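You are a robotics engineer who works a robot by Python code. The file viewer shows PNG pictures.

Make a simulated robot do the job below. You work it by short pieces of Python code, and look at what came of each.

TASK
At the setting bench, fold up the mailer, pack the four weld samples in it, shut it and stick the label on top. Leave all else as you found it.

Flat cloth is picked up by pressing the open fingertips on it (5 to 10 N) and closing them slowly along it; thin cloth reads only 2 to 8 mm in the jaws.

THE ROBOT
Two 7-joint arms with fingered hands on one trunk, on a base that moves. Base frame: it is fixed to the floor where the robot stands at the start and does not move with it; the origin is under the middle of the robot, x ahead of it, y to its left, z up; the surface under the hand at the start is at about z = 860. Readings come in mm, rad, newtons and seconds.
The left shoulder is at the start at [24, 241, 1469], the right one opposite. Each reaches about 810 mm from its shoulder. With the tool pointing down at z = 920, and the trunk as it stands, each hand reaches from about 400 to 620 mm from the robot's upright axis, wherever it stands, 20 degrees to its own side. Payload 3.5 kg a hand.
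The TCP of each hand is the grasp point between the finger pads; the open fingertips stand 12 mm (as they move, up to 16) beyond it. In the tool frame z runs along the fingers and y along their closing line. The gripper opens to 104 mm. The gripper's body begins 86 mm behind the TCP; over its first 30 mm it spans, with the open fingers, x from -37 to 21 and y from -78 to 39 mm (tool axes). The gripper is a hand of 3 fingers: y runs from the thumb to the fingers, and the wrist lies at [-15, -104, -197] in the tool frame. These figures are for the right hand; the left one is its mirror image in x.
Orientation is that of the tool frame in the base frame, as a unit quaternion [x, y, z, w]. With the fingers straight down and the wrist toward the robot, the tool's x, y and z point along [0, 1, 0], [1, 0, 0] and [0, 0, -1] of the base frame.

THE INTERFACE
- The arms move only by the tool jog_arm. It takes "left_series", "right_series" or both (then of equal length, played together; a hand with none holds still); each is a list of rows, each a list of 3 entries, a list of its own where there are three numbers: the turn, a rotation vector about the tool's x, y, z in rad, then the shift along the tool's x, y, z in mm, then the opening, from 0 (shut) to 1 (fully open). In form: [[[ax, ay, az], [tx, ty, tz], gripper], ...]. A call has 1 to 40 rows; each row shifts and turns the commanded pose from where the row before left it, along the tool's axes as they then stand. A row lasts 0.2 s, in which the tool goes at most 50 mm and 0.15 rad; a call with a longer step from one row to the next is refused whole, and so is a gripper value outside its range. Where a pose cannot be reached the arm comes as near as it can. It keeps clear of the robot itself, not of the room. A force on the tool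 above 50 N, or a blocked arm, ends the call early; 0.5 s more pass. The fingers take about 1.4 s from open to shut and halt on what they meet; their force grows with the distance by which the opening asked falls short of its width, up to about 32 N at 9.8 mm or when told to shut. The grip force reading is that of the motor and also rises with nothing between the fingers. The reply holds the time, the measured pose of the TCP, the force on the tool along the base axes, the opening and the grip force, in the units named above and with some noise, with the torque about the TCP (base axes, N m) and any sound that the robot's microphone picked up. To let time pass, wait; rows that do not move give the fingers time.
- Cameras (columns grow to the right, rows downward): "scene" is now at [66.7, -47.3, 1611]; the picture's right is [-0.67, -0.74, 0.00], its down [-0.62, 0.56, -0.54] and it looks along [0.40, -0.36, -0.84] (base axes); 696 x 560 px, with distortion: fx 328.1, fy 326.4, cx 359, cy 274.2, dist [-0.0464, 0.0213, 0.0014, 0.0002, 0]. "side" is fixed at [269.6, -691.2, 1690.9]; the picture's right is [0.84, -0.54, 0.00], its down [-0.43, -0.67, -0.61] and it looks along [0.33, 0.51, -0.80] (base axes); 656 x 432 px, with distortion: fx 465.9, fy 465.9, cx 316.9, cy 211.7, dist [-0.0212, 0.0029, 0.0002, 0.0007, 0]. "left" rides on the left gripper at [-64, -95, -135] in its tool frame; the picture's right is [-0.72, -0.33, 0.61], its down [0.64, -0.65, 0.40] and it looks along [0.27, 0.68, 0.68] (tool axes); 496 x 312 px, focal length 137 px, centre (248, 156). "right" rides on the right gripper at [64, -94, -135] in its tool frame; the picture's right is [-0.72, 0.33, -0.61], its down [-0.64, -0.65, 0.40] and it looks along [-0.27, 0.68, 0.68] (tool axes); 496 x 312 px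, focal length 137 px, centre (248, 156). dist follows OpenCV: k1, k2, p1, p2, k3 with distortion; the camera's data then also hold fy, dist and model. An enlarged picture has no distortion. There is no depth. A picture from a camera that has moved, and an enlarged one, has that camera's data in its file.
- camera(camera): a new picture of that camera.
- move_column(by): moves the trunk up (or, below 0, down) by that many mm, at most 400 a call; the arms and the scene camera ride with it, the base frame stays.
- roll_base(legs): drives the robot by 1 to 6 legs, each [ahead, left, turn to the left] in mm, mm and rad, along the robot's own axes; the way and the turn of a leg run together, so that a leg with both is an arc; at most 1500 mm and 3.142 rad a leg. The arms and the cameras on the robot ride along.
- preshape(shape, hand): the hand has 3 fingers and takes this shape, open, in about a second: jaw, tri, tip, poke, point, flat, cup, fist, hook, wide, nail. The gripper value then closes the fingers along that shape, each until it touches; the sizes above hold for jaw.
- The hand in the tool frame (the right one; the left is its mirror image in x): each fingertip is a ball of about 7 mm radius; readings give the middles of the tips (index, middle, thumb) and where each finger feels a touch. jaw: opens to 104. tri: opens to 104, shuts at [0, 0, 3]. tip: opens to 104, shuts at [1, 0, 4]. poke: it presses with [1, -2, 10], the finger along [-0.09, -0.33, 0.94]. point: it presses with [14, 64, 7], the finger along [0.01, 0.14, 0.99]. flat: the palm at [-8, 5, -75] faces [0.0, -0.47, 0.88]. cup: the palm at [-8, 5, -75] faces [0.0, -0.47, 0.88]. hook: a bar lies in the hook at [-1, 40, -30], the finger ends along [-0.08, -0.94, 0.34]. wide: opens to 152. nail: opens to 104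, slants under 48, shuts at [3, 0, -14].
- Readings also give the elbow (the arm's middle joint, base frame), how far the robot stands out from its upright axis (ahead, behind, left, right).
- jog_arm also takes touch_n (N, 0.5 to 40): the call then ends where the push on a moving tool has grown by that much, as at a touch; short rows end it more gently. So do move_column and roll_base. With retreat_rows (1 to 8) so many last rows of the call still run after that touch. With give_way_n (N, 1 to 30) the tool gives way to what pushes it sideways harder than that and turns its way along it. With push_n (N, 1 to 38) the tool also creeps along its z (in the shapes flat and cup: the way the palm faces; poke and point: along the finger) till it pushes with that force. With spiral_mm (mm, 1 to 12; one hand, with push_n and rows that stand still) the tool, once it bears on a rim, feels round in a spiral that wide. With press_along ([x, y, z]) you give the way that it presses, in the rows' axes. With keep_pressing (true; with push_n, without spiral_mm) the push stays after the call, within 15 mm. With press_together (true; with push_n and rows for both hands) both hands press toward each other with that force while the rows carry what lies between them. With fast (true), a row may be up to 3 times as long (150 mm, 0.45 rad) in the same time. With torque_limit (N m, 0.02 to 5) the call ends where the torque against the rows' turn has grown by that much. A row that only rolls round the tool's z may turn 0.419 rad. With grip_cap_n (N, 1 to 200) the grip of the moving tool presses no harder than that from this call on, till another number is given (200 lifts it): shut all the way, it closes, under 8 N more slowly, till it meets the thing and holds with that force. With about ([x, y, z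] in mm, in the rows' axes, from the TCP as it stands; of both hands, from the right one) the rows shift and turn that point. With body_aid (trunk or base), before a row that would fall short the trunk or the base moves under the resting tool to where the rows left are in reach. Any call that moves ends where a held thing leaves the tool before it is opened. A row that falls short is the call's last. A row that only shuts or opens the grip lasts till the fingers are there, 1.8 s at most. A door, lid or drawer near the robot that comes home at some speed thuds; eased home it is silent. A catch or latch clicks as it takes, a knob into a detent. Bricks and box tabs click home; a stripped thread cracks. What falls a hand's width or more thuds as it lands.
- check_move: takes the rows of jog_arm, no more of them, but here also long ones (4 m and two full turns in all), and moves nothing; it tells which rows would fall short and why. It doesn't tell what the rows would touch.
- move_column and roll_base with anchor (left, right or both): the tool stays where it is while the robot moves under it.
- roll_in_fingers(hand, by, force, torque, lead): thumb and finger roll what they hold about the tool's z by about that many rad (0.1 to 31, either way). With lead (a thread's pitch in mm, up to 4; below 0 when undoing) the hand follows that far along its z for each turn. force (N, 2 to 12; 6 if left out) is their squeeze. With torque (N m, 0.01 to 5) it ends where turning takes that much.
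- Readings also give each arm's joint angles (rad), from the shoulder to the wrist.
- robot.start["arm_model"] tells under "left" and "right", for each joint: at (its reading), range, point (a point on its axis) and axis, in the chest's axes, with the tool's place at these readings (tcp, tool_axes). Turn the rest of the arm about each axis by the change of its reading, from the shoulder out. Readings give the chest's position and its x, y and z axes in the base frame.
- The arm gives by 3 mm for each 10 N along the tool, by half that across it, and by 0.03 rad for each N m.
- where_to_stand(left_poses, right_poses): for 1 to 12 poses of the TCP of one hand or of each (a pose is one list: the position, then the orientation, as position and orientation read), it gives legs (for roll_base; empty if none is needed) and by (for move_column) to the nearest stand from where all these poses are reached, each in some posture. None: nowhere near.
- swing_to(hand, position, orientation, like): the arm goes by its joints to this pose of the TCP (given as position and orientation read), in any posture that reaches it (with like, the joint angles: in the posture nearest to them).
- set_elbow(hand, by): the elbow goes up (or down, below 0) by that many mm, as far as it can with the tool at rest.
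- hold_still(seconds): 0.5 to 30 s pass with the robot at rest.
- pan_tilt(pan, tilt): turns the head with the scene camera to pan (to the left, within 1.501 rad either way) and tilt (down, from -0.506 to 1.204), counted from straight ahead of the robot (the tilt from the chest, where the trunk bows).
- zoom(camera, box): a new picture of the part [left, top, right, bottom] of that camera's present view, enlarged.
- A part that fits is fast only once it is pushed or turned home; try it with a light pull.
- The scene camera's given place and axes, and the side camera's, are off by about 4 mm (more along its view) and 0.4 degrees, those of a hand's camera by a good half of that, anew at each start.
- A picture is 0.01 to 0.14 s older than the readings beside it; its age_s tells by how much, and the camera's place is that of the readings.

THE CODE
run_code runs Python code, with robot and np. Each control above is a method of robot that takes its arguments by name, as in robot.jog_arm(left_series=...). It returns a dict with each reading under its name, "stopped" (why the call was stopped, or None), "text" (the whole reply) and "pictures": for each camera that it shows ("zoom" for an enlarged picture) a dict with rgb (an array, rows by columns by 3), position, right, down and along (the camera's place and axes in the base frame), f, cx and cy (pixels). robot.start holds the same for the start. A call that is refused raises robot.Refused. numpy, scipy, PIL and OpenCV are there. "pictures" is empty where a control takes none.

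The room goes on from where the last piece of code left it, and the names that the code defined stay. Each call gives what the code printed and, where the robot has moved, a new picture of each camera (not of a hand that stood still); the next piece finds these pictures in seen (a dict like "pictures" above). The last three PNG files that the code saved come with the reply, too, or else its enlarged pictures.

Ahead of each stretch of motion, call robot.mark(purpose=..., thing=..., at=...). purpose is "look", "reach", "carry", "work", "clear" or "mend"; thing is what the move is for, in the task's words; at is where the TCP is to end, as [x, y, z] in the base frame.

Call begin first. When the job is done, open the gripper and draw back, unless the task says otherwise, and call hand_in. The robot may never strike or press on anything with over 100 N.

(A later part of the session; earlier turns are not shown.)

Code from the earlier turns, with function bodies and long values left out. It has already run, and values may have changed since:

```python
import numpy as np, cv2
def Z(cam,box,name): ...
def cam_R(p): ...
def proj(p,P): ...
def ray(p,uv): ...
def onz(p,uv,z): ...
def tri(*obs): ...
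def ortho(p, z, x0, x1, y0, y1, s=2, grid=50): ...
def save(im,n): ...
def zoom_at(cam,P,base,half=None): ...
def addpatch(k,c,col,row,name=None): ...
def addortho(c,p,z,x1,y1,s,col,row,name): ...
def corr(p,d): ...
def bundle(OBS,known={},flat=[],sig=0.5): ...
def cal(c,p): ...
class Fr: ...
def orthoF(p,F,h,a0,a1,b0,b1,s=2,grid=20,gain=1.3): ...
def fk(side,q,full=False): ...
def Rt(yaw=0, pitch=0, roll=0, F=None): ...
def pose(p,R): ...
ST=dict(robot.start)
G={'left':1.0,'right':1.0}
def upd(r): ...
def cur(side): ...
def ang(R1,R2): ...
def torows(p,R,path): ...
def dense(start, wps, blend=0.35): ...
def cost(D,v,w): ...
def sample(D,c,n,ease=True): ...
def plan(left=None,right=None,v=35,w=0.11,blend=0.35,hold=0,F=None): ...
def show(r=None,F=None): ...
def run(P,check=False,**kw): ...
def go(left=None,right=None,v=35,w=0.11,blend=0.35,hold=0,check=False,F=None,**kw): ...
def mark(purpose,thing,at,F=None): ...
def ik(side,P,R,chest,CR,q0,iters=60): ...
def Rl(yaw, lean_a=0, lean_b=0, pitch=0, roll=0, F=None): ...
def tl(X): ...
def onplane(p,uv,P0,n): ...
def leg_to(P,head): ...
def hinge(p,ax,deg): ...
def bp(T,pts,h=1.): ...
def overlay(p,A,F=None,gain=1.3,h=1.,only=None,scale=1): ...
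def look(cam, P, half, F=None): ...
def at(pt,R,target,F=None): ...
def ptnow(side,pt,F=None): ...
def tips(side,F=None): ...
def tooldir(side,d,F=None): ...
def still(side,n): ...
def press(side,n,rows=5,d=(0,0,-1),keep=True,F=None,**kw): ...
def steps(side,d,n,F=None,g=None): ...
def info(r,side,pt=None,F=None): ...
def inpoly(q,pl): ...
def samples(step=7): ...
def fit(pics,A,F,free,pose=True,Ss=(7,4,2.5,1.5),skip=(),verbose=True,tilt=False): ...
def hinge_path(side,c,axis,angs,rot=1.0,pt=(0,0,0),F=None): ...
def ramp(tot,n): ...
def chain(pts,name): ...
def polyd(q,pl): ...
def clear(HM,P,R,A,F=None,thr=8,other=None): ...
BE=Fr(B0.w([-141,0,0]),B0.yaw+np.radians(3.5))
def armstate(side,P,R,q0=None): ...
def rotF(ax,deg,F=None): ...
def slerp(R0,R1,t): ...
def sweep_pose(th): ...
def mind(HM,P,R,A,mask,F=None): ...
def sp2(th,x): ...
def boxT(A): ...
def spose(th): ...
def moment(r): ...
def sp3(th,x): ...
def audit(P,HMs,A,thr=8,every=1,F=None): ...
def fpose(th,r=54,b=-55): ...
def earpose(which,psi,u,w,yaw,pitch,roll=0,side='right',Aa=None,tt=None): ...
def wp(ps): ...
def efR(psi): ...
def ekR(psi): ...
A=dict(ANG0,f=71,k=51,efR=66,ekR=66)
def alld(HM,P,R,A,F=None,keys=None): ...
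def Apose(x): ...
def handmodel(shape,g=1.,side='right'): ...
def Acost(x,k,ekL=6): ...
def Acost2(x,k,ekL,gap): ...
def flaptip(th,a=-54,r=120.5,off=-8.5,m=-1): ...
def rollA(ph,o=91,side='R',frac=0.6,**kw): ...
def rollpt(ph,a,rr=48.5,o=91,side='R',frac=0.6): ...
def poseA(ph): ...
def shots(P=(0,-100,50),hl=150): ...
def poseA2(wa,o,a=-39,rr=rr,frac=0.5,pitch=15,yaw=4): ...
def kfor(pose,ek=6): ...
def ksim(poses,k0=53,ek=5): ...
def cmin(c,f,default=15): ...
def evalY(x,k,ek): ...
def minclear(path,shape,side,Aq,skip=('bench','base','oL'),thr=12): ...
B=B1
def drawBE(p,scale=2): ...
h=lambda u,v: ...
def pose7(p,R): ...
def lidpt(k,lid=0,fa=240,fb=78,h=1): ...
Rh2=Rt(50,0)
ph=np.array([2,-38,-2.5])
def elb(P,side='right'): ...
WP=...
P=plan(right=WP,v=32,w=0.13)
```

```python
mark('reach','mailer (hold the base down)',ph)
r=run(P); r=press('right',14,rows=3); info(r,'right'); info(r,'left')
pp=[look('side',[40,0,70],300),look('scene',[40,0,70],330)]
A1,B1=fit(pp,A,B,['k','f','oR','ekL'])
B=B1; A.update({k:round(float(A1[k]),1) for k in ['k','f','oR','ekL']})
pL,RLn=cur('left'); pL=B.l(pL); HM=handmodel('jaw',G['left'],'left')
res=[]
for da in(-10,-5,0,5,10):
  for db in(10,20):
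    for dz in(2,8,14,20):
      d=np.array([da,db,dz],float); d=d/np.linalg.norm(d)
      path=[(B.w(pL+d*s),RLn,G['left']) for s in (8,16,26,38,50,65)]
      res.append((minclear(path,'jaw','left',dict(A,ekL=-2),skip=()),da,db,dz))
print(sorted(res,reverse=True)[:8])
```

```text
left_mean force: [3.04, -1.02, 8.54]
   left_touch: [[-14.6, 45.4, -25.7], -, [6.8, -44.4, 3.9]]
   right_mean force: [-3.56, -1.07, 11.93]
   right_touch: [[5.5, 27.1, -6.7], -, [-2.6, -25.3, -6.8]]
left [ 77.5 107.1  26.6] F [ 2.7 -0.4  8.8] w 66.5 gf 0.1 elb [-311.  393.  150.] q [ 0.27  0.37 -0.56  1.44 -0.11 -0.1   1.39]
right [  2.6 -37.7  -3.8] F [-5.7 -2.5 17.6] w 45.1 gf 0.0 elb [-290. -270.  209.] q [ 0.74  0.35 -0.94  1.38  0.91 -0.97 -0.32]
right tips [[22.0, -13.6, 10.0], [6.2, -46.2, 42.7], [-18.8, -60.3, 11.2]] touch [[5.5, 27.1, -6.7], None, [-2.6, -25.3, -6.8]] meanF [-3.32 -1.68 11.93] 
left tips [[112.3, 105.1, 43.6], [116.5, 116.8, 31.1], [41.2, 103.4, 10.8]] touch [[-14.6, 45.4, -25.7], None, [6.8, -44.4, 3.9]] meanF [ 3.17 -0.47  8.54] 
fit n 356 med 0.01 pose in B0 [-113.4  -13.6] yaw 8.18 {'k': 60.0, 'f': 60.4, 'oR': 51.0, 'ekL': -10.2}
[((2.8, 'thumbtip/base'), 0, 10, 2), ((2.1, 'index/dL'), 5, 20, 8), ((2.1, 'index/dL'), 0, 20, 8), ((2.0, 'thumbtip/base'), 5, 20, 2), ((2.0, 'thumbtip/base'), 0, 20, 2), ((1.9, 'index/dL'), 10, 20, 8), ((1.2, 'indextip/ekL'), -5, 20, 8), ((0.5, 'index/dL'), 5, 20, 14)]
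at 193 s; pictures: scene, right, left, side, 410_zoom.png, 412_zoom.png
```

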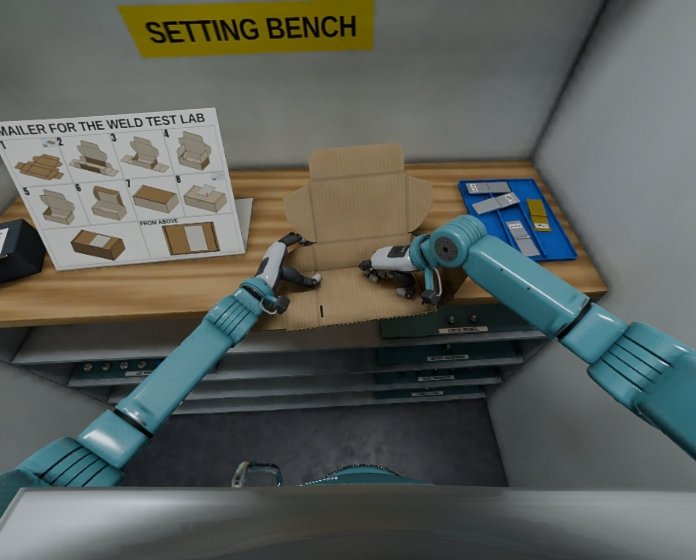

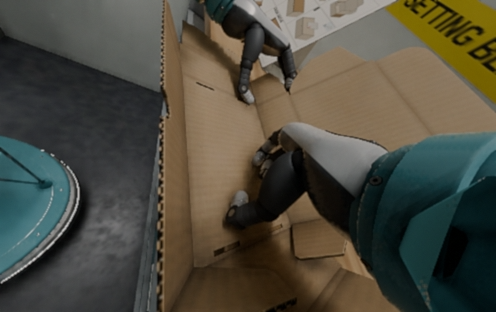

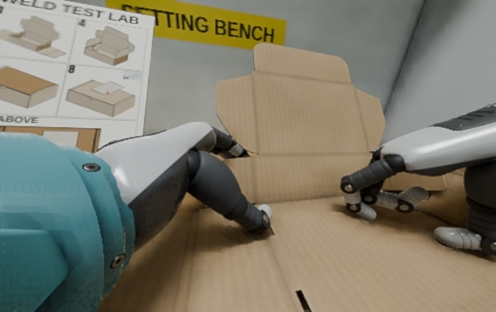

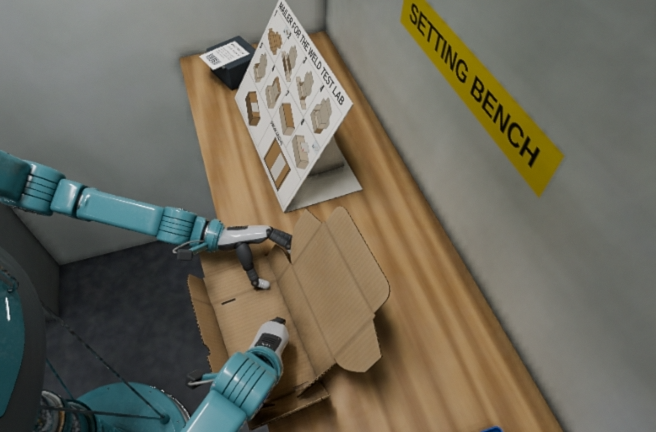

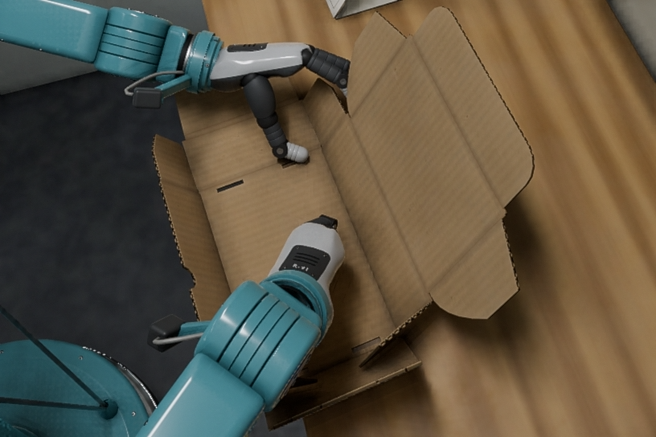

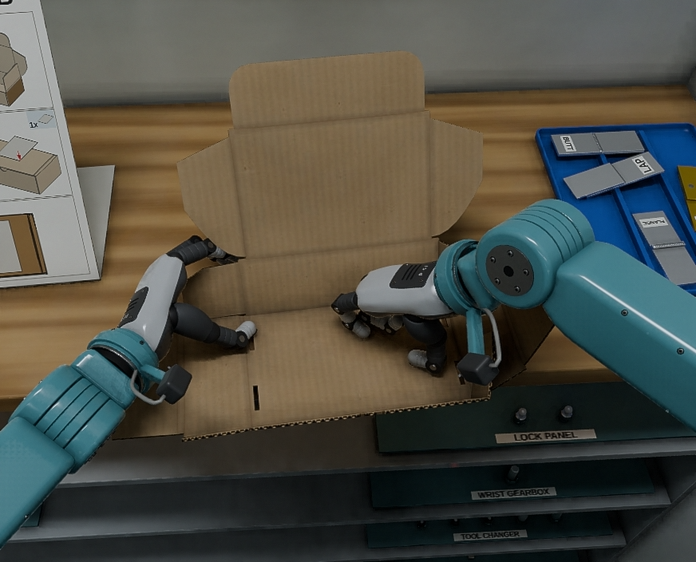

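```python
CARD=np.array([BE.w([147.5+146*s,261+413*t,265*s]) for s in np.linspace(0,1,16) for t in np.linspace(0,1,22)])
def cardd(P,side,shape):
    q=ST[side+'_joint angles']; m=[]
    for p,R,g in P[side]:
        HM=handmodel(shape,g,side); pts=p+HM[0]@R.T; rad=HM[1]
        q,e,J=ik(side,p,R,np.array(ST['chest position']),np.array(ST['chest axes']).T,q)
        fa=np.array([J[3]+(J[5]-J[3])*t for t in np.linspace(0,1,8)]); pts=np.r_[pts,fa]; rad=np.r_[rad,[65,60,55,50,50,50,50,50]]
        m.append((np.linalg.norm(pts[:,None]-CARD[None],axis=2).min(1)-rad).min())
    return np.round(m)
pL,RLn=cur('left'); pL=B.l(pL); k0=59
Ra=Rl(0,-17,45)
WP=[(pL+[0,8,7],RLn,0.62),(pL+[0,62,20],RLn,0.66),(lidpt(k0,0,150,188),Rl(-5,-4,50,12),0.66),(lidpt(k0,0,235,182),Rl(0,-13,50,2),0.6),(lidpt(k0,0,272,122),Ra,0.55),(lidpt(k0,0,241,79),Ra,0.5)]
P=plan(left=WP,v=24,w=0.11)
audit(P,{'left':'jaw','right':'nail'},dict(A,k=k0,ekL=-3),thr=10); print(cardd(P,'left','jaw'))
run(P,check=True)
```

```text
0  | l e0 el[-314, 404, 156] {'index/dL': -0.5, 'index/ekL': 6.6, 'indextip/dL': 7.5, 'indextip/ekL': 8.1, 'thumb/base': 9.7, 'thumb/oL': 9.3, 'thumbtip/base': 7.2, 'thumbtip/bench': 9.2, 'thumbtip/oL': 7.2}
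1  | l e0 el[-314, 421, 162] {'index/dL': 9.1, 'index/ekL': 9.4, 'indextip/dL': 9.9, 'indextip/ekL': 9.0}
2  | l e0 el[-315, 441, 171] 
3  | l e0 el[-293, 469, 196] 
4  | l e0 el[-259, 489, 233] 
5  | l e0 el[-224, 500, 277] 
6  | l e0 el[-191, 499, 328] 
7  | l e0 el[-149, 470, 409] 
8  | l e0 el[-129, 431, 454] 
9  | l e1 el[-123, 413, 463] 
10  | l e11 el[-117, 391, 471] 
11  | l e54 el[-112, 361, 483] 
12  | l e62 el[-110, 344, 482] 
13  | l e57 el[-108, 335, 477] 
14  | l e54 el[-107, 330, 474] 
[107.  94.  78.  61.  47.  37.  34.  31.  31.  38.  49.  65.  83.  98. 106.]
15 rows; left hand would fall short: row 12 (row 12: joint 3, 7 at its end (1 is at the shoulder); short by 13.0 mm and 0.035 rad; another posture of the arm reaches the last pose; with body_aid the robot looks for a place from which the rows are in reach)
left fingertips at the last pose, as now bent (base frame): [[567.0, -327.0, 995.0], [566.0, -314.0, 984.0], [494.0, -305.0, 1016.0]]
at 193 s; pictures: scene, side
```

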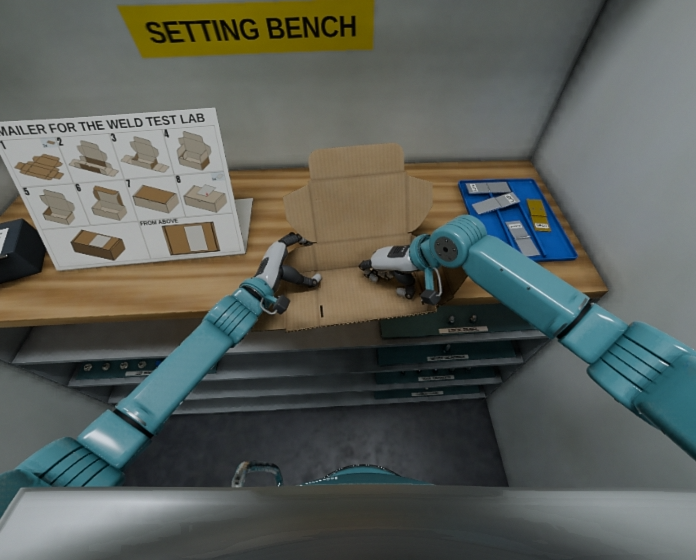

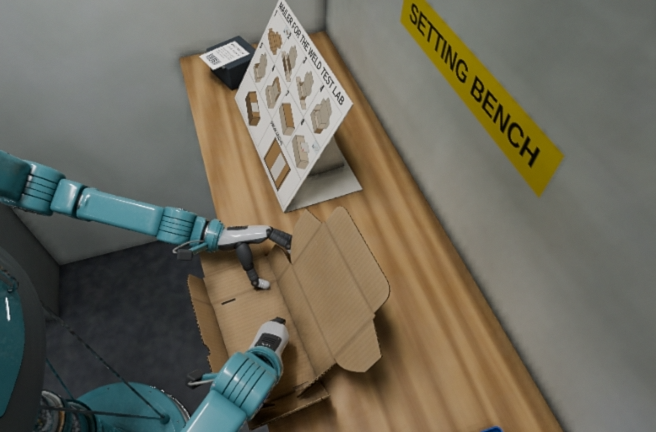

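```python
def behind(k,fa,fb,R,g,gap=0): return at([2.5,7.5+52*g,3.7],R,lidpt(k,0,fa,fb,-7.5-gap))
Rq=[Rl(-5,0,50,12),Rl(0,-4,50,0),Rl(0,-3,47,0),Rl(0,0,45,0)]
WP=[(pL+[2,10,6],RLn,0.62),(pL+[3,62,20],RLn,0.62),(behind(59,165,172,Rq[0],0.6,12),Rq[0],0.6),(behind(59,205,138,Rq[1],0.55,14),Rq[1],0.55),
    (behind(72,228,112,Rq[2],0.42,4),Rq[2],0.42),(behind(83,240,84,Rq[3],0.25),Rq[3],0.25),(behind(89,240,78,Rq[3],0.12),Rq[3],0.12)]
P=plan(left=WP,v=18,w=0.11)
k=59; As=[]
for p,R,g in P['left']:
    HM=handmodel('jaw',g,'left')
    for it in range(50):
        c=clear(HM,p,R,dict(A,k=k,ekL=-3),thr=0.5)
        if any(n.split('/')[1] in('dL','lid','tuck') and n.startswith(('index','middle')) and v<-0.6 for n,v in c.items()) and B.l(p)[2]>70: k+=1
        else: break
    As.append(dict(A,k=k,ekL=-3))
print([a['k'] for a in As])
audit(P,{'left':'jaw','right':'nail'},As,thr=6); print(cardd(P,'left','jaw'))
run(P,check=True)
```

```text
[59, 59, 59, 59, 59, 59, 59, 59, 59, 62, 66, 71, 77, 82, 87, 89]
0  | l e0 el[-313, 401, 155] {'index/dL': 0.3, 'thumbtip/base': 4.9, 'thumbtip/oL': 5.0}
1  | l e0 el[-312, 415, 160] 
2  | l e0 el[-313, 430, 166] 
3  | l e0 el[-312, 445, 174] 
4  | l e0 el[-287, 470, 200] 
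5  | l e0 el[-254, 487, 235] 
6  | l e0 el[-222, 491, 269] 
7  | l e0 el[-194, 488, 305] 
8  | l e0 el[-171, 479, 339] {'index/dL': 2.2}
9  | l e0 el[-166, 477, 350] {'index/dL': 0.3, 'indextip/dL': 4.4}
10  | l e0 el[-168, 480, 349] {'index/dL': -0.1, 'indextip/dL': 0.6, 'middletip/dL': 5.2}
11  | l e0 el[-168, 481, 350] {'index/dL': 1.4, 'indextip/dL': 0.2, 'indextip/lid': 4.4, 'middletip/dL': 3.7}
12  | l e0 el[-168, 480, 348] {'index/dL': 3.8, 'index/lid': 3.9, 'indextip/dL': 2.5, 'indextip/lid': 2.3, 'middletip/dL': 4.7}
13  | l e0 el[-167, 477, 345] {'index/lid': 4.4, 'indextip/lid': 2.3, 'middletip/dL': 4.2, 'middletip/lid': 3.9}
14  | l e0 el[-167, 476, 342] {'index/lid': 5.0, 'indextip/lid': 2.2, 'middletip/lid': 2.8}
15  | l e0 el[-168, 476, 341] {'index/lid': 3.0, 'indextip/lid': -0.1, 'middle/lid': 4.2, 'middletip/lid': 0.1}
[107.  97.  85.  73.  65.  63.  65.  68.  73.  85. 102. 119. 137. 157. 171. 177.]
16 rows; every row is in reach
left fingertips at the last pose, as now bent (base frame): [[478.0, -311.0, 1034.0], [480.0, -299.0, 1022.0], [403.0, -288.0, 1032.0]]
at 193 s; pictures: scene, side
```

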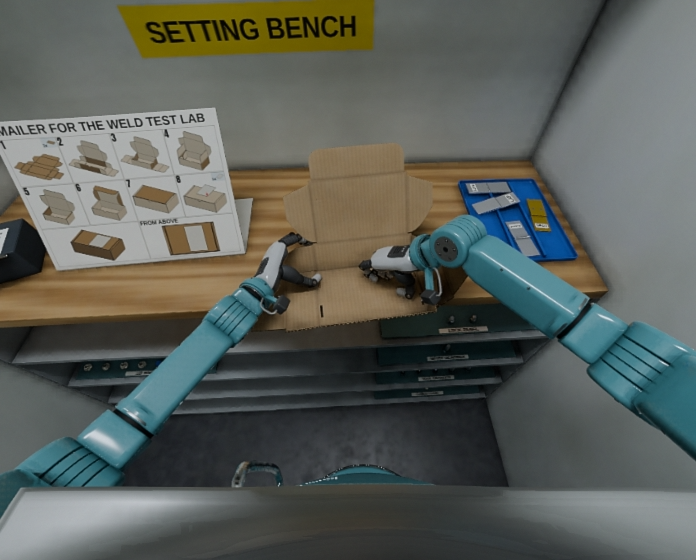

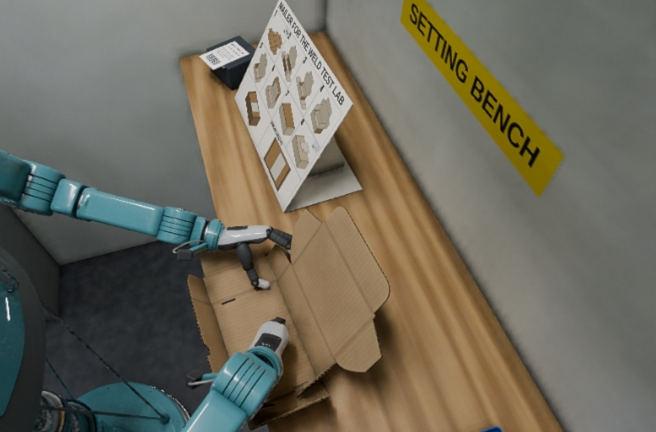

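```python
mark('mend','mailer (left hand out of the gap)',pL+[8,66,34])
P1=plan(left=[(pL+[2,10,7],RLn,0.62),(pL+[3,55,20],RLn,0.62),(pL+[10,68,34],RLn,0.62)],v=20)
print(minclear(P1['left'],'jaw','left',dict(A,ekL=-3)))
r=run(P1); show(r); info(r,'left')
pp=[look('side',[40,0,70],300),look('scene',[40,0,70],330)]
A1,B1=fit(pp,dict(A,ekL=-3),B,['k','f','oR','ekL','dL','lid'])
save(overlay(pp[0],A1,B1),'a.png'); save(overlay(pp[1],A1,B1),'b.png')
```

```text
(0.3, 'index/dL')
   right_touch: [[4.1, 26.5, -5.9], -, [-3.4, -24.8, -7.0]]
left [ 87.9 178.   55.7] F [-0.2  0.4 -0.8] w 61.8 gf 0.0 elb [-309.  462.  181.] q [ 0.28  0.61 -0.59  1.55  0.03 -0.09  1.45]
right [  3.9 -35.6  -3.6] F [-3.5 -2.  13.4] w 45.4 gf 0.1 elb [-290. -269.  211.] q [ 0.74  0.35 -0.94  1.39  0.91 -0.96 -0.32]
left tips [[121.9, 175.4, 71.4], [126.8, 187.6, 60.5], [53.0, 171.2, 39.2]] touch None meanF None 
fit n 429 med 0.01 pose in B0 [-113.3  -12.6] yaw 8.58 {'k': 56.7, 'f': 59.9, 'oR': 52.8, 'ekL': 2.1, 'dL': 1.7, 'lid': 0.6}
at 196 s; pictures: scene, left, side, a.png, b.png
```

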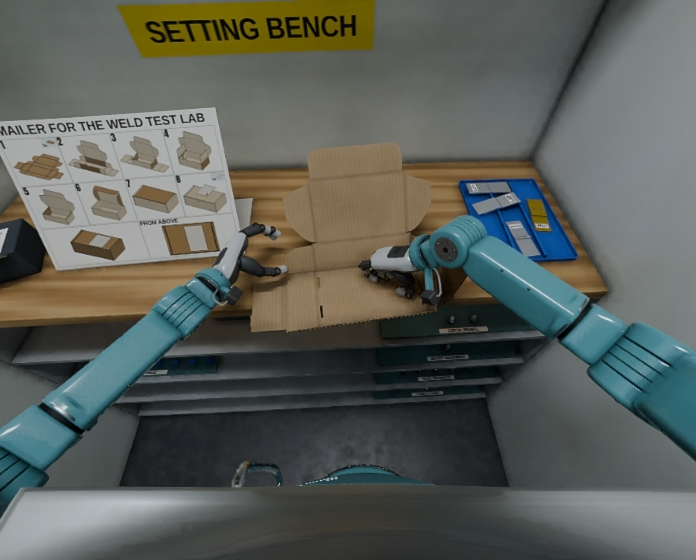

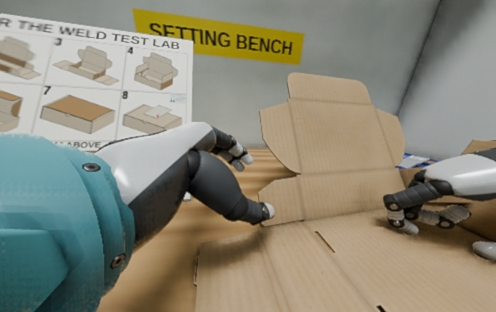

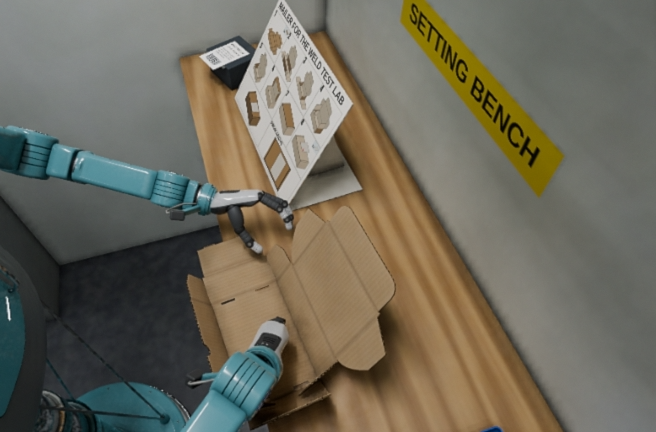

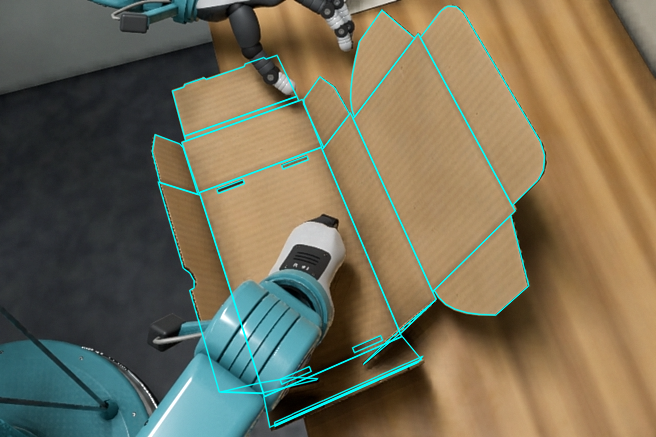

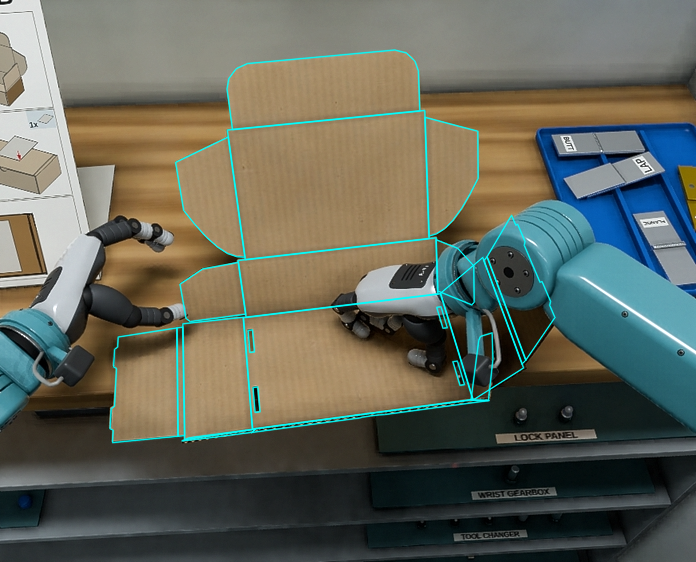

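```python
B=B1; A.update(k=56.7,f=60,oR=52.8,ekL=1)
WP=[(behind(57,165,172,Rq[0],0.6,12),Rq[0],0.6),(behind(57,200,138,Rq[1],0.55,13),Rq[1],0.55),
    (behind(71,226,112,Rq[2],0.42,4),Rq[2],0.42),(behind(83,240,84,Rq[3],0.25),Rq[3],0.25),(behind(89,240,78,Rq[3],0.12),Rq[3],0.12)]
P=plan(left=WP,v=16,w=0.11)
print([clear(handmodel('jaw',g,'left'),p,R,A,thr=5) for p,R,g in P['left'][:8]], cardd(P,'left','jaw').min())
run(P,check=True)
mark('work','mailer (draw the back wall and lid upright)',WP[-1][0])
r=run(P); show(r); info(r,'left')
pp=[look('side',[40,0,110],300),look('scene',[40,0,110],330),look('left',[66,60,160],120)]
A1,B1=fit(pp[:2],dict(A,k=85,lid=5),B,['k','lid','tuck','f','oR'])
save(overlay(pp[0],A1,B1),'a.png'); save(overlay(pp[1],A1,B1),'b.png'); save(overlay(pp[2],A1,B1,only=['lid','dL','tuck']),'c.png')
```

```text
[{}, {}, {}, {}, {'index/dL': 4.9}, {'index/dL': -1.9, 'indextip/dL': 4.4}, {'index/dL': -8.7, 'indextip/dL': -5.9, 'middle/dL': 2.0, 'middletip/dL': 0.7}, {'index/dL': 2.0, 'indextip/dL': 2.2, 'middle/dL': -8.9, 'middletip/dL': -4.3}] 59.0
14 rows; every row is in reach
left fingertips at the last pose, as now bent (base frame): [[477.0, -311.0, 1041.0], [480.0, -299.0, 1029.0], [403.0, -293.0, 1037.0]]
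   left_touch: [[-7.7, 7.2, 2.1], [10.9, 7.1, 1.7], [-1.7, 4.3, -1.9]]
   right_touch: [[4.1, 27.5, -6.8], -, [-1.7, -24.1, -5.7]]
left [ 66.   77.7 177.3] F [0.7 2.5 0. ] w 16.6 gf 27.1 elb [-164.  475.  337.] q [ 1.21  0.8  -1.42  1.86  0.63 -0.67  1.78]
right [  3.6 -38.2  -2.1] F [-0.6 -3.6 13.1] w 45.1 gf 0.0 elb [-292. -270.  209.] q [ 0.74  0.35 -0.93  1.39  0.91 -0.96 -0.32]
left tips [[77.2, 70.7, 182.3], [78.0, 84.1, 169.0], [64.8, 77.7, 180.4]] touch [[-7.7, 7.2, 2.1], [10.9, 7.1, 1.7], [-1.7, 4.3, -1.9]] meanF None 
fit n 332 med 0.03 pose in B0 [-111.1  -13. ] yaw 6.93 {'k': 88.2, 'lid': 2.0, 'tuck': 3.4, 'f': 60.1, 'oR': 57.8}
at 199 s; pictures: scene, left, side, a.png, b.png, c.png
```

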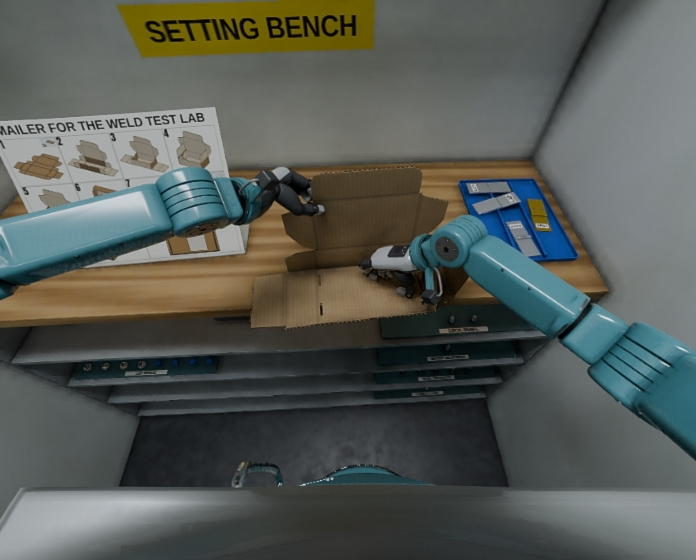

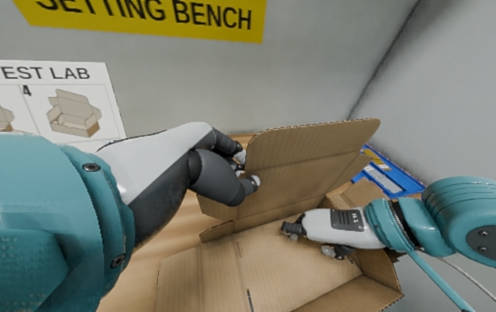

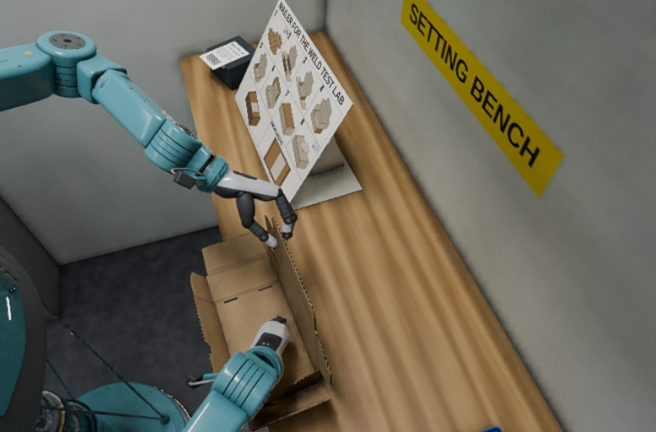

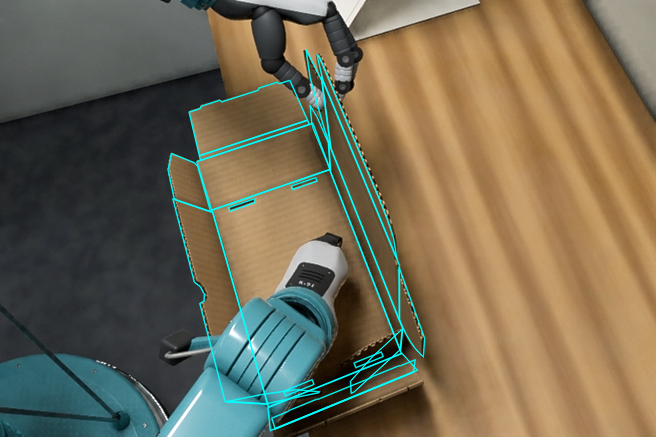

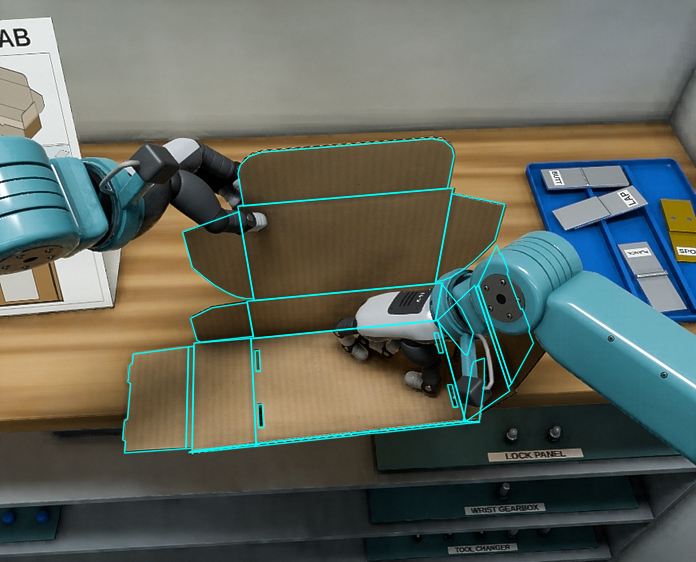

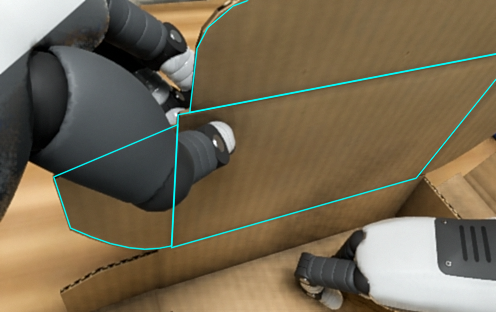

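```python
pp=[look('side',[20,-60,60],240),look('scene',[40,0,110],330),look('right',[-20,-110,30],140),look('left',[30,-60,40],220)]
A1,B1=fit(pp[:2],dict(A1,oR=36),B1,['k','lid','tuck','f','oR','sR','ekR','efR'],Ss=(10,7,4,2.5,1.5))
save(overlay(pp[0],A1,B1),'a.png'); save(overlay(pp[2],A1,B1,only=['oR','ekR','efR','iR','k','base']),'b.png'); save(overlay(pp[3],A1,B1,only=['oR','ekR','efR','iR','k','base','f']),'c.png')
print(r['text'])
```

```text
fit n 295 med 0.03 pose in B0 [-111.  -13.] yaw 6.79 {'k': 87.6, 'lid': 2.9, 'tuck': 3.5, 'f': 60.7, 'oR': 57.6, 'sR': -26.5, 'ekR': 58.5, 'efR': 58.7}
time_s: 199.2
left_position: [443.8, -297.3, 1037.3]
left_orientation: [0.709, 0.595, -0.29, 0.245]
left_wrist_force: [1.1, 2.3, 0.0]
left_wrist_torque: [0.02, -0.01, 0.08]
left_gripper_width: 16.6
left_grip_force: 27.1
left_shape: jaw
left_fingertips: [[-8.5, 11.3, 1.4], [10.4, 12.0, 1.4], [-2.2, -1.2, -2.2]]
left_touch: [[-7.7, 7.2, 2.1], [10.9, 7.1, 1.7], [-1.7, 4.3, -1.9]]
left_joint angles: [1.211, 0.798, -1.422, 1.861, 0.632, -0.674, 1.785]
left_elbow: [285.4, 133.7, 1197.0]
right_position: [362.6, -400.9, 857.9]
right_orientation: [0.425, 0.905, 0.002, 0.003]
right_wrist_force: [-1.2, -3.4, 13.1]
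right_still pressing with: 14
right_wrist_torque: [0.05, -0.01, -0.05]
right_gripper_width: 45.1
right_grip_force: 0.0
right_shape: nail
right_fingertips: [[0.7, 31.3, -14.9], [-8.5, -4.2, -46.5], [0.4, -30.9, -15.5]]
right_touch: [[4.1, 27.5, -6.8], -, [-1.7, -24.1, -5.7]]
right_joint angles: [0.74, 0.347, -0.934, 1.388, 0.909, -0.962, -0.325]
right_elbow: [31.9, -578.9, 1069.1]
left joints allow a turn about the tool's z of: [2.443, -2.793]
trunk travel left (down, up): [-384.0, 370.0]
robot x, y, heading: [-92.4, -199.6, -0.318]
stands out: [594.0, 240.0, 503.0, 399.0]
chest position: [-72.2, -206.1, 1289.3]
chest axes: [[0.9475, -0.3122, -0.0699], [0.3129, 0.9498, -0.0001], [0.0664, -0.0218, 0.9976]]
head pan, tilt: [0.002, 0.949]
at 199 s; pictures: a.png, b.png, c.png
```

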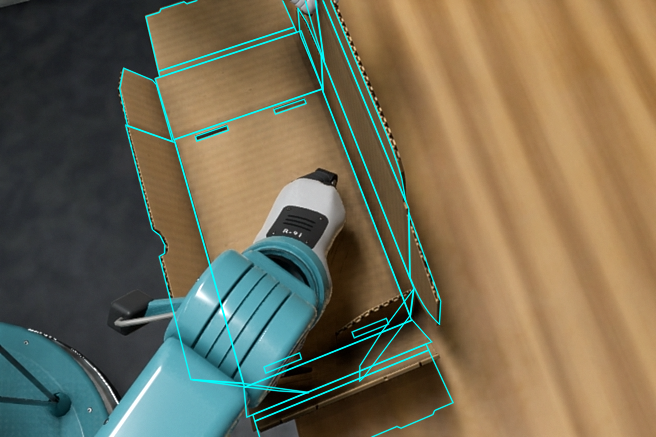

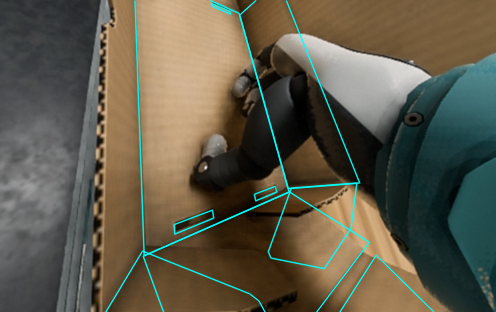

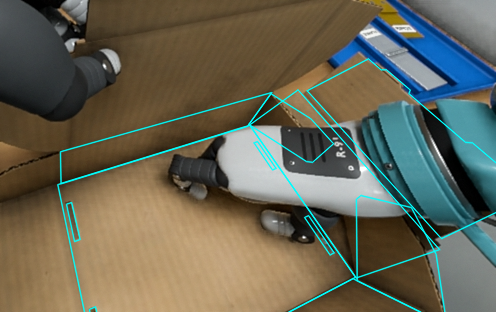

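```python
for o0 in(40,45):
    A2,B2=fit(pp,dict(A1,oR=o0,sR=15,iR=10,ekR=84,efR=70),B1,['k','lid','tuck','f','oR','ekR','efR'],Ss=(7,4,2.5,1.5))
save(overlay(pp[0],A2,B2),'a.png'); save(overlay(pp[2],A2,B2,only=['oR','ekR','efR','iR','k','base']),'b.png'); save(overlay(pp[3],A2,B2,only=['oR','ekR','efR','iR','k','base','f']),'c.png')
```

```text
fit n 418 med 0.03 pose in B0 [-110.6  -12.8] yaw 6.9 {'k': 88.5, 'lid': 1.9, 'tuck': 3.1, 'f': 60.4, 'oR': 49.4, 'ekR': 84.7, 'efR': 65.4}
fit n 418 med 0.03 pose in B0 [-110.4  -12.8] yaw 6.94 {'k': 88.8, 'lid': 1.5, 'tuck': 2.9, 'f': 60.2, 'oR': 49.1, 'ekR': 84.5, 'efR': 65.4}
at 199 s; pictures: a.png, b.png, c.png
```

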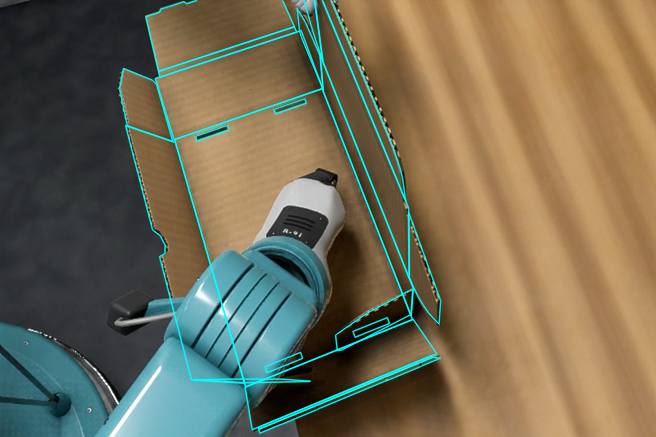

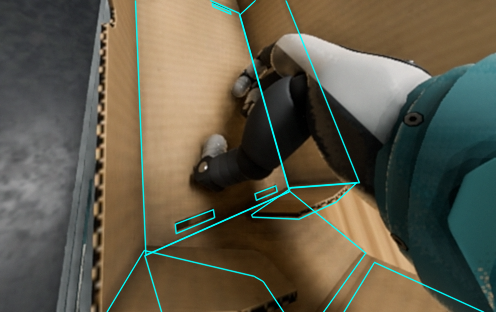

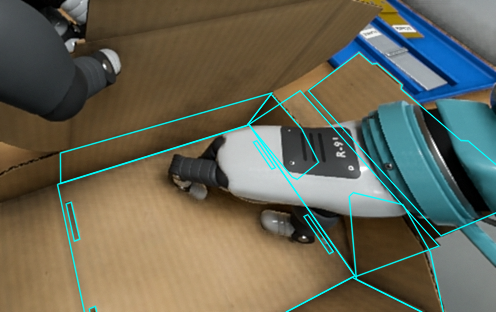

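```python
B=B2; A.update({k:round(float(A2[k]),1) for k in ['k','lid','tuck','f','oR','ekR']}); A.update(efR=78,sR=15,iR=10)
mark('work','mailer (hold it down through the lid)',B.l(cur('left')[0]))
r=upd(robot.jog_arm(left_series=steps('left',[2,0,0],1)+still('left',3),push_n=8,press_along=tooldir('left',[0,0,-1]),keep_pressing=True)); show(r); info(r,'left')
pp=[look('side',[40,0,110],280),look('scene',[40,0,110],330)]
A1,B1=fit(pp,A,B,['k','lid','tuck','f','oR'])
save(overlay(pp[0],A1,B1),'a.png'); save(overlay(pp[1],A1,B1),'b.png')
```

```text
STOPPED: stopped in row 4 (left hand): the held thing left the tool; the commanded pose is now the measured one
   left_mean force: [0.64, 0.69, 0.97]
   left_touch: [-, [11.1, 6.9, 4.2], -]
   right_mean force: [-0.55, -1.92, 14.09]
   right_touch: [[3.8, 28.1, -6.1], -, [-2.0, -25.6, -7.2]]
left [ 61.   81.1 168.6] F [ 0.2 -0.6  0.9] w 12.2 gf 0.1 elb [-180.  470.  332.] q [ 1.19  0.79 -1.42  1.84  0.62 -0.65  1.78]
right [  2.3 -37.4  -2.3] F [ 0.2 -1.6 14.4] w 45.9 gf 0.0 elb [-286. -276.  209.] q [ 0.74  0.35 -0.93  1.38  0.91 -0.96 -0.33]
left tips [[75.9, 73.9, 170.2], [74.6, 86.0, 157.6], [47.7, 79.0, 166.6]] touch [None, [11.1, 6.9, 4.2], None] meanF [0.49 0.8  0.97] 
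fit n 328 med 0.03 pose in B0 [-110.5  -12.9] yaw 6.97 {'k': 87.9, 'lid': 2.1, 'tuck': 3.3, 'f': 60.3, 'oR': 49.3}
at 201 s; pictures: scene, left, side, a.png, b.png
```

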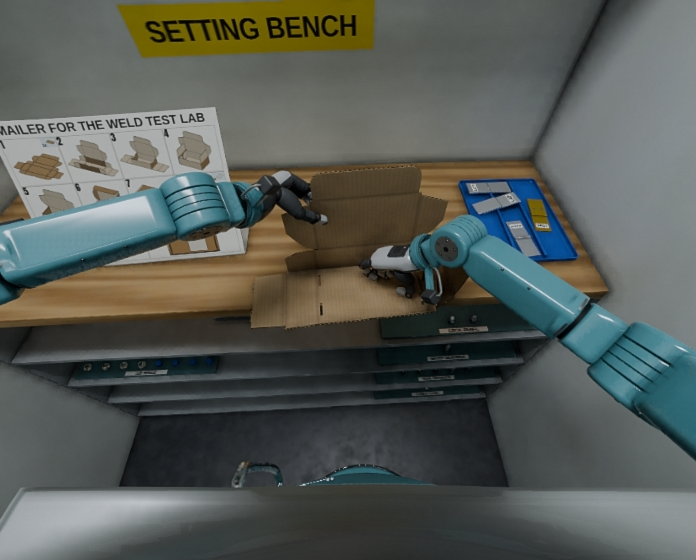

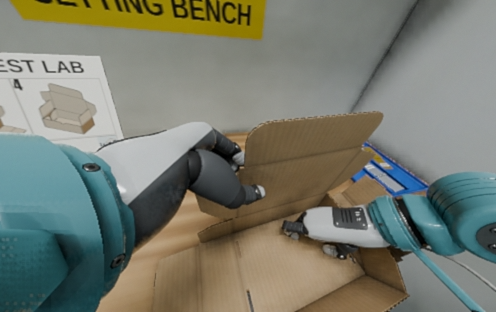

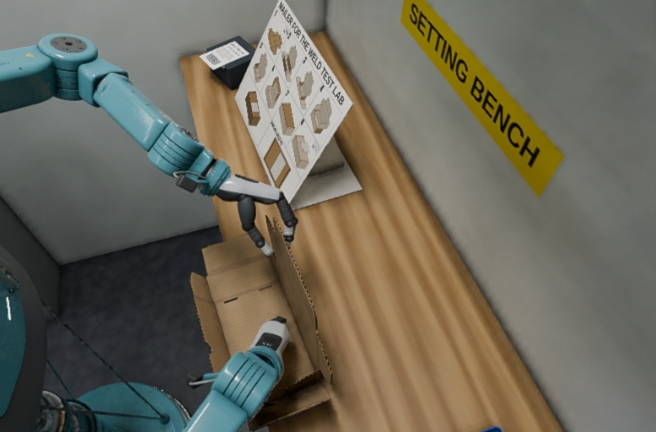

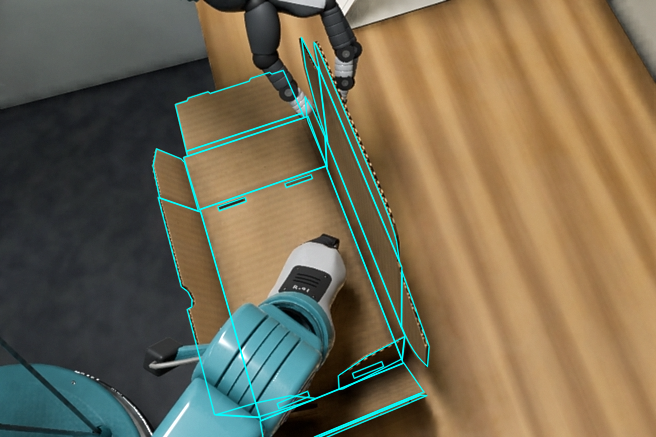

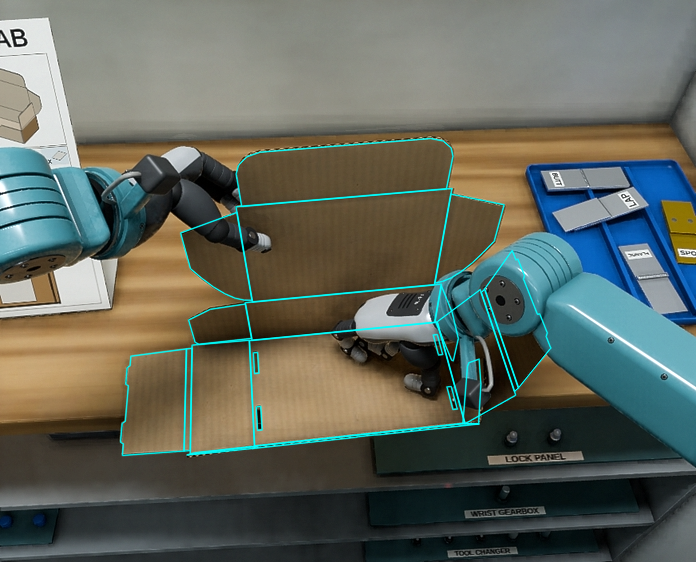

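```python
G['left']=0.0
r=upd(robot.jog_arm(left_series=steps('left',[2,0,0],1)+still('left',2))); show(r); info(r,'left')
r=press('left',8,rows=4); info(r,'left')
pp=[look('side',[40,0,110],280),look('scene',[40,0,110],330)]
A1,B1=fit(pp,A,B,['k','lid','tuck','f','oR'])
save(overlay(pp[0],A1,B1),'a.png'); save(overlay(pp[1],A1,B1),'b.png')
```

```text
left_mean force: [0.28, -1.05, -0.25]
   left_touch: [[-6.4, 3.2, 2.9], [11.1, 4.0, 2.3], [0.0, -0.6, 1.5]]
   right_mean force: [-0.13, -0.75, 14.25]
   right_touch: [[4.4, 27.1, -5.6], -, [-1.6, -25.6, -5.6]]
left [ 63.7  79.  168.2] F [ 0.8 -1.6 -0.7] w 2.0 gf 32.5 elb [-178.  472.  332.] q [ 1.2   0.78 -1.42  1.83  0.62 -0.65  1.77]
right [  2.9 -36.   -3.4] F [-0.6 -0.7 15.6] w 45.4 gf 0.1 elb [-286. -276.  209.] q [ 0.74  0.35 -0.93  1.38  0.91 -0.96 -0.33]
left tips [[69.8, 73.2, 170.5], [71.3, 84.8, 158.3], [59.9, 78.2, 166.7]] touch [[-6.4, 3.2, 2.9], [11.1, 4.0, 2.3], [0.0, -0.6, 1.5]] meanF [ 0.48 -0.97 -0.25] 
   left_mean force: [0.68, -0.6, 4.2]
   left_touch: [[-5.3, 3.1, 1.9], [10.8, 3.3, 3.0], [-1.7, 0.3, 2.0]]
   right_mean force: [-0.8, -1.11, 13.84]
   right_touch: [[5.1, 26.7, -7.4], -, [-2.1, -25.1, -7.2]]
left [ 65.2  80.4 167.6] F [0.9 0.9 7.6] w 2.0 gf 31.6 elb [-178.  468.  326.] q [ 1.18  0.78 -1.42  1.82  0.61 -0.64  1.78]
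right [  2.9 -37.7  -3.9] F [-0.5 -2.6 14.2] w 44.4 gf 0.2 elb [-286. -276.  209.] q [ 0.74  0.35 -0.94  1.38  0.91 -0.96 -0.33]
left tips [[71.3, 74.5, 170.0], [72.8, 86.0, 157.8], [61.2, 78.9, 166.4]] touch [[-5.3, 3.1, 1.9], [10.8, 3.3, 3.0], [-1.7, 0.3, 2.0]] meanF [ 0.79 -0.45  4.2 ] 
fit n 336 med 0.03 pose in B0 [-110.8  -12.8] yaw 7.03 {'k': 88.5, 'lid': 1.6, 'tuck': 2.7, 'f': 60.4, 'oR': 49.3}
at 204 s; pictures: scene, left, side, a.png, b.png
```

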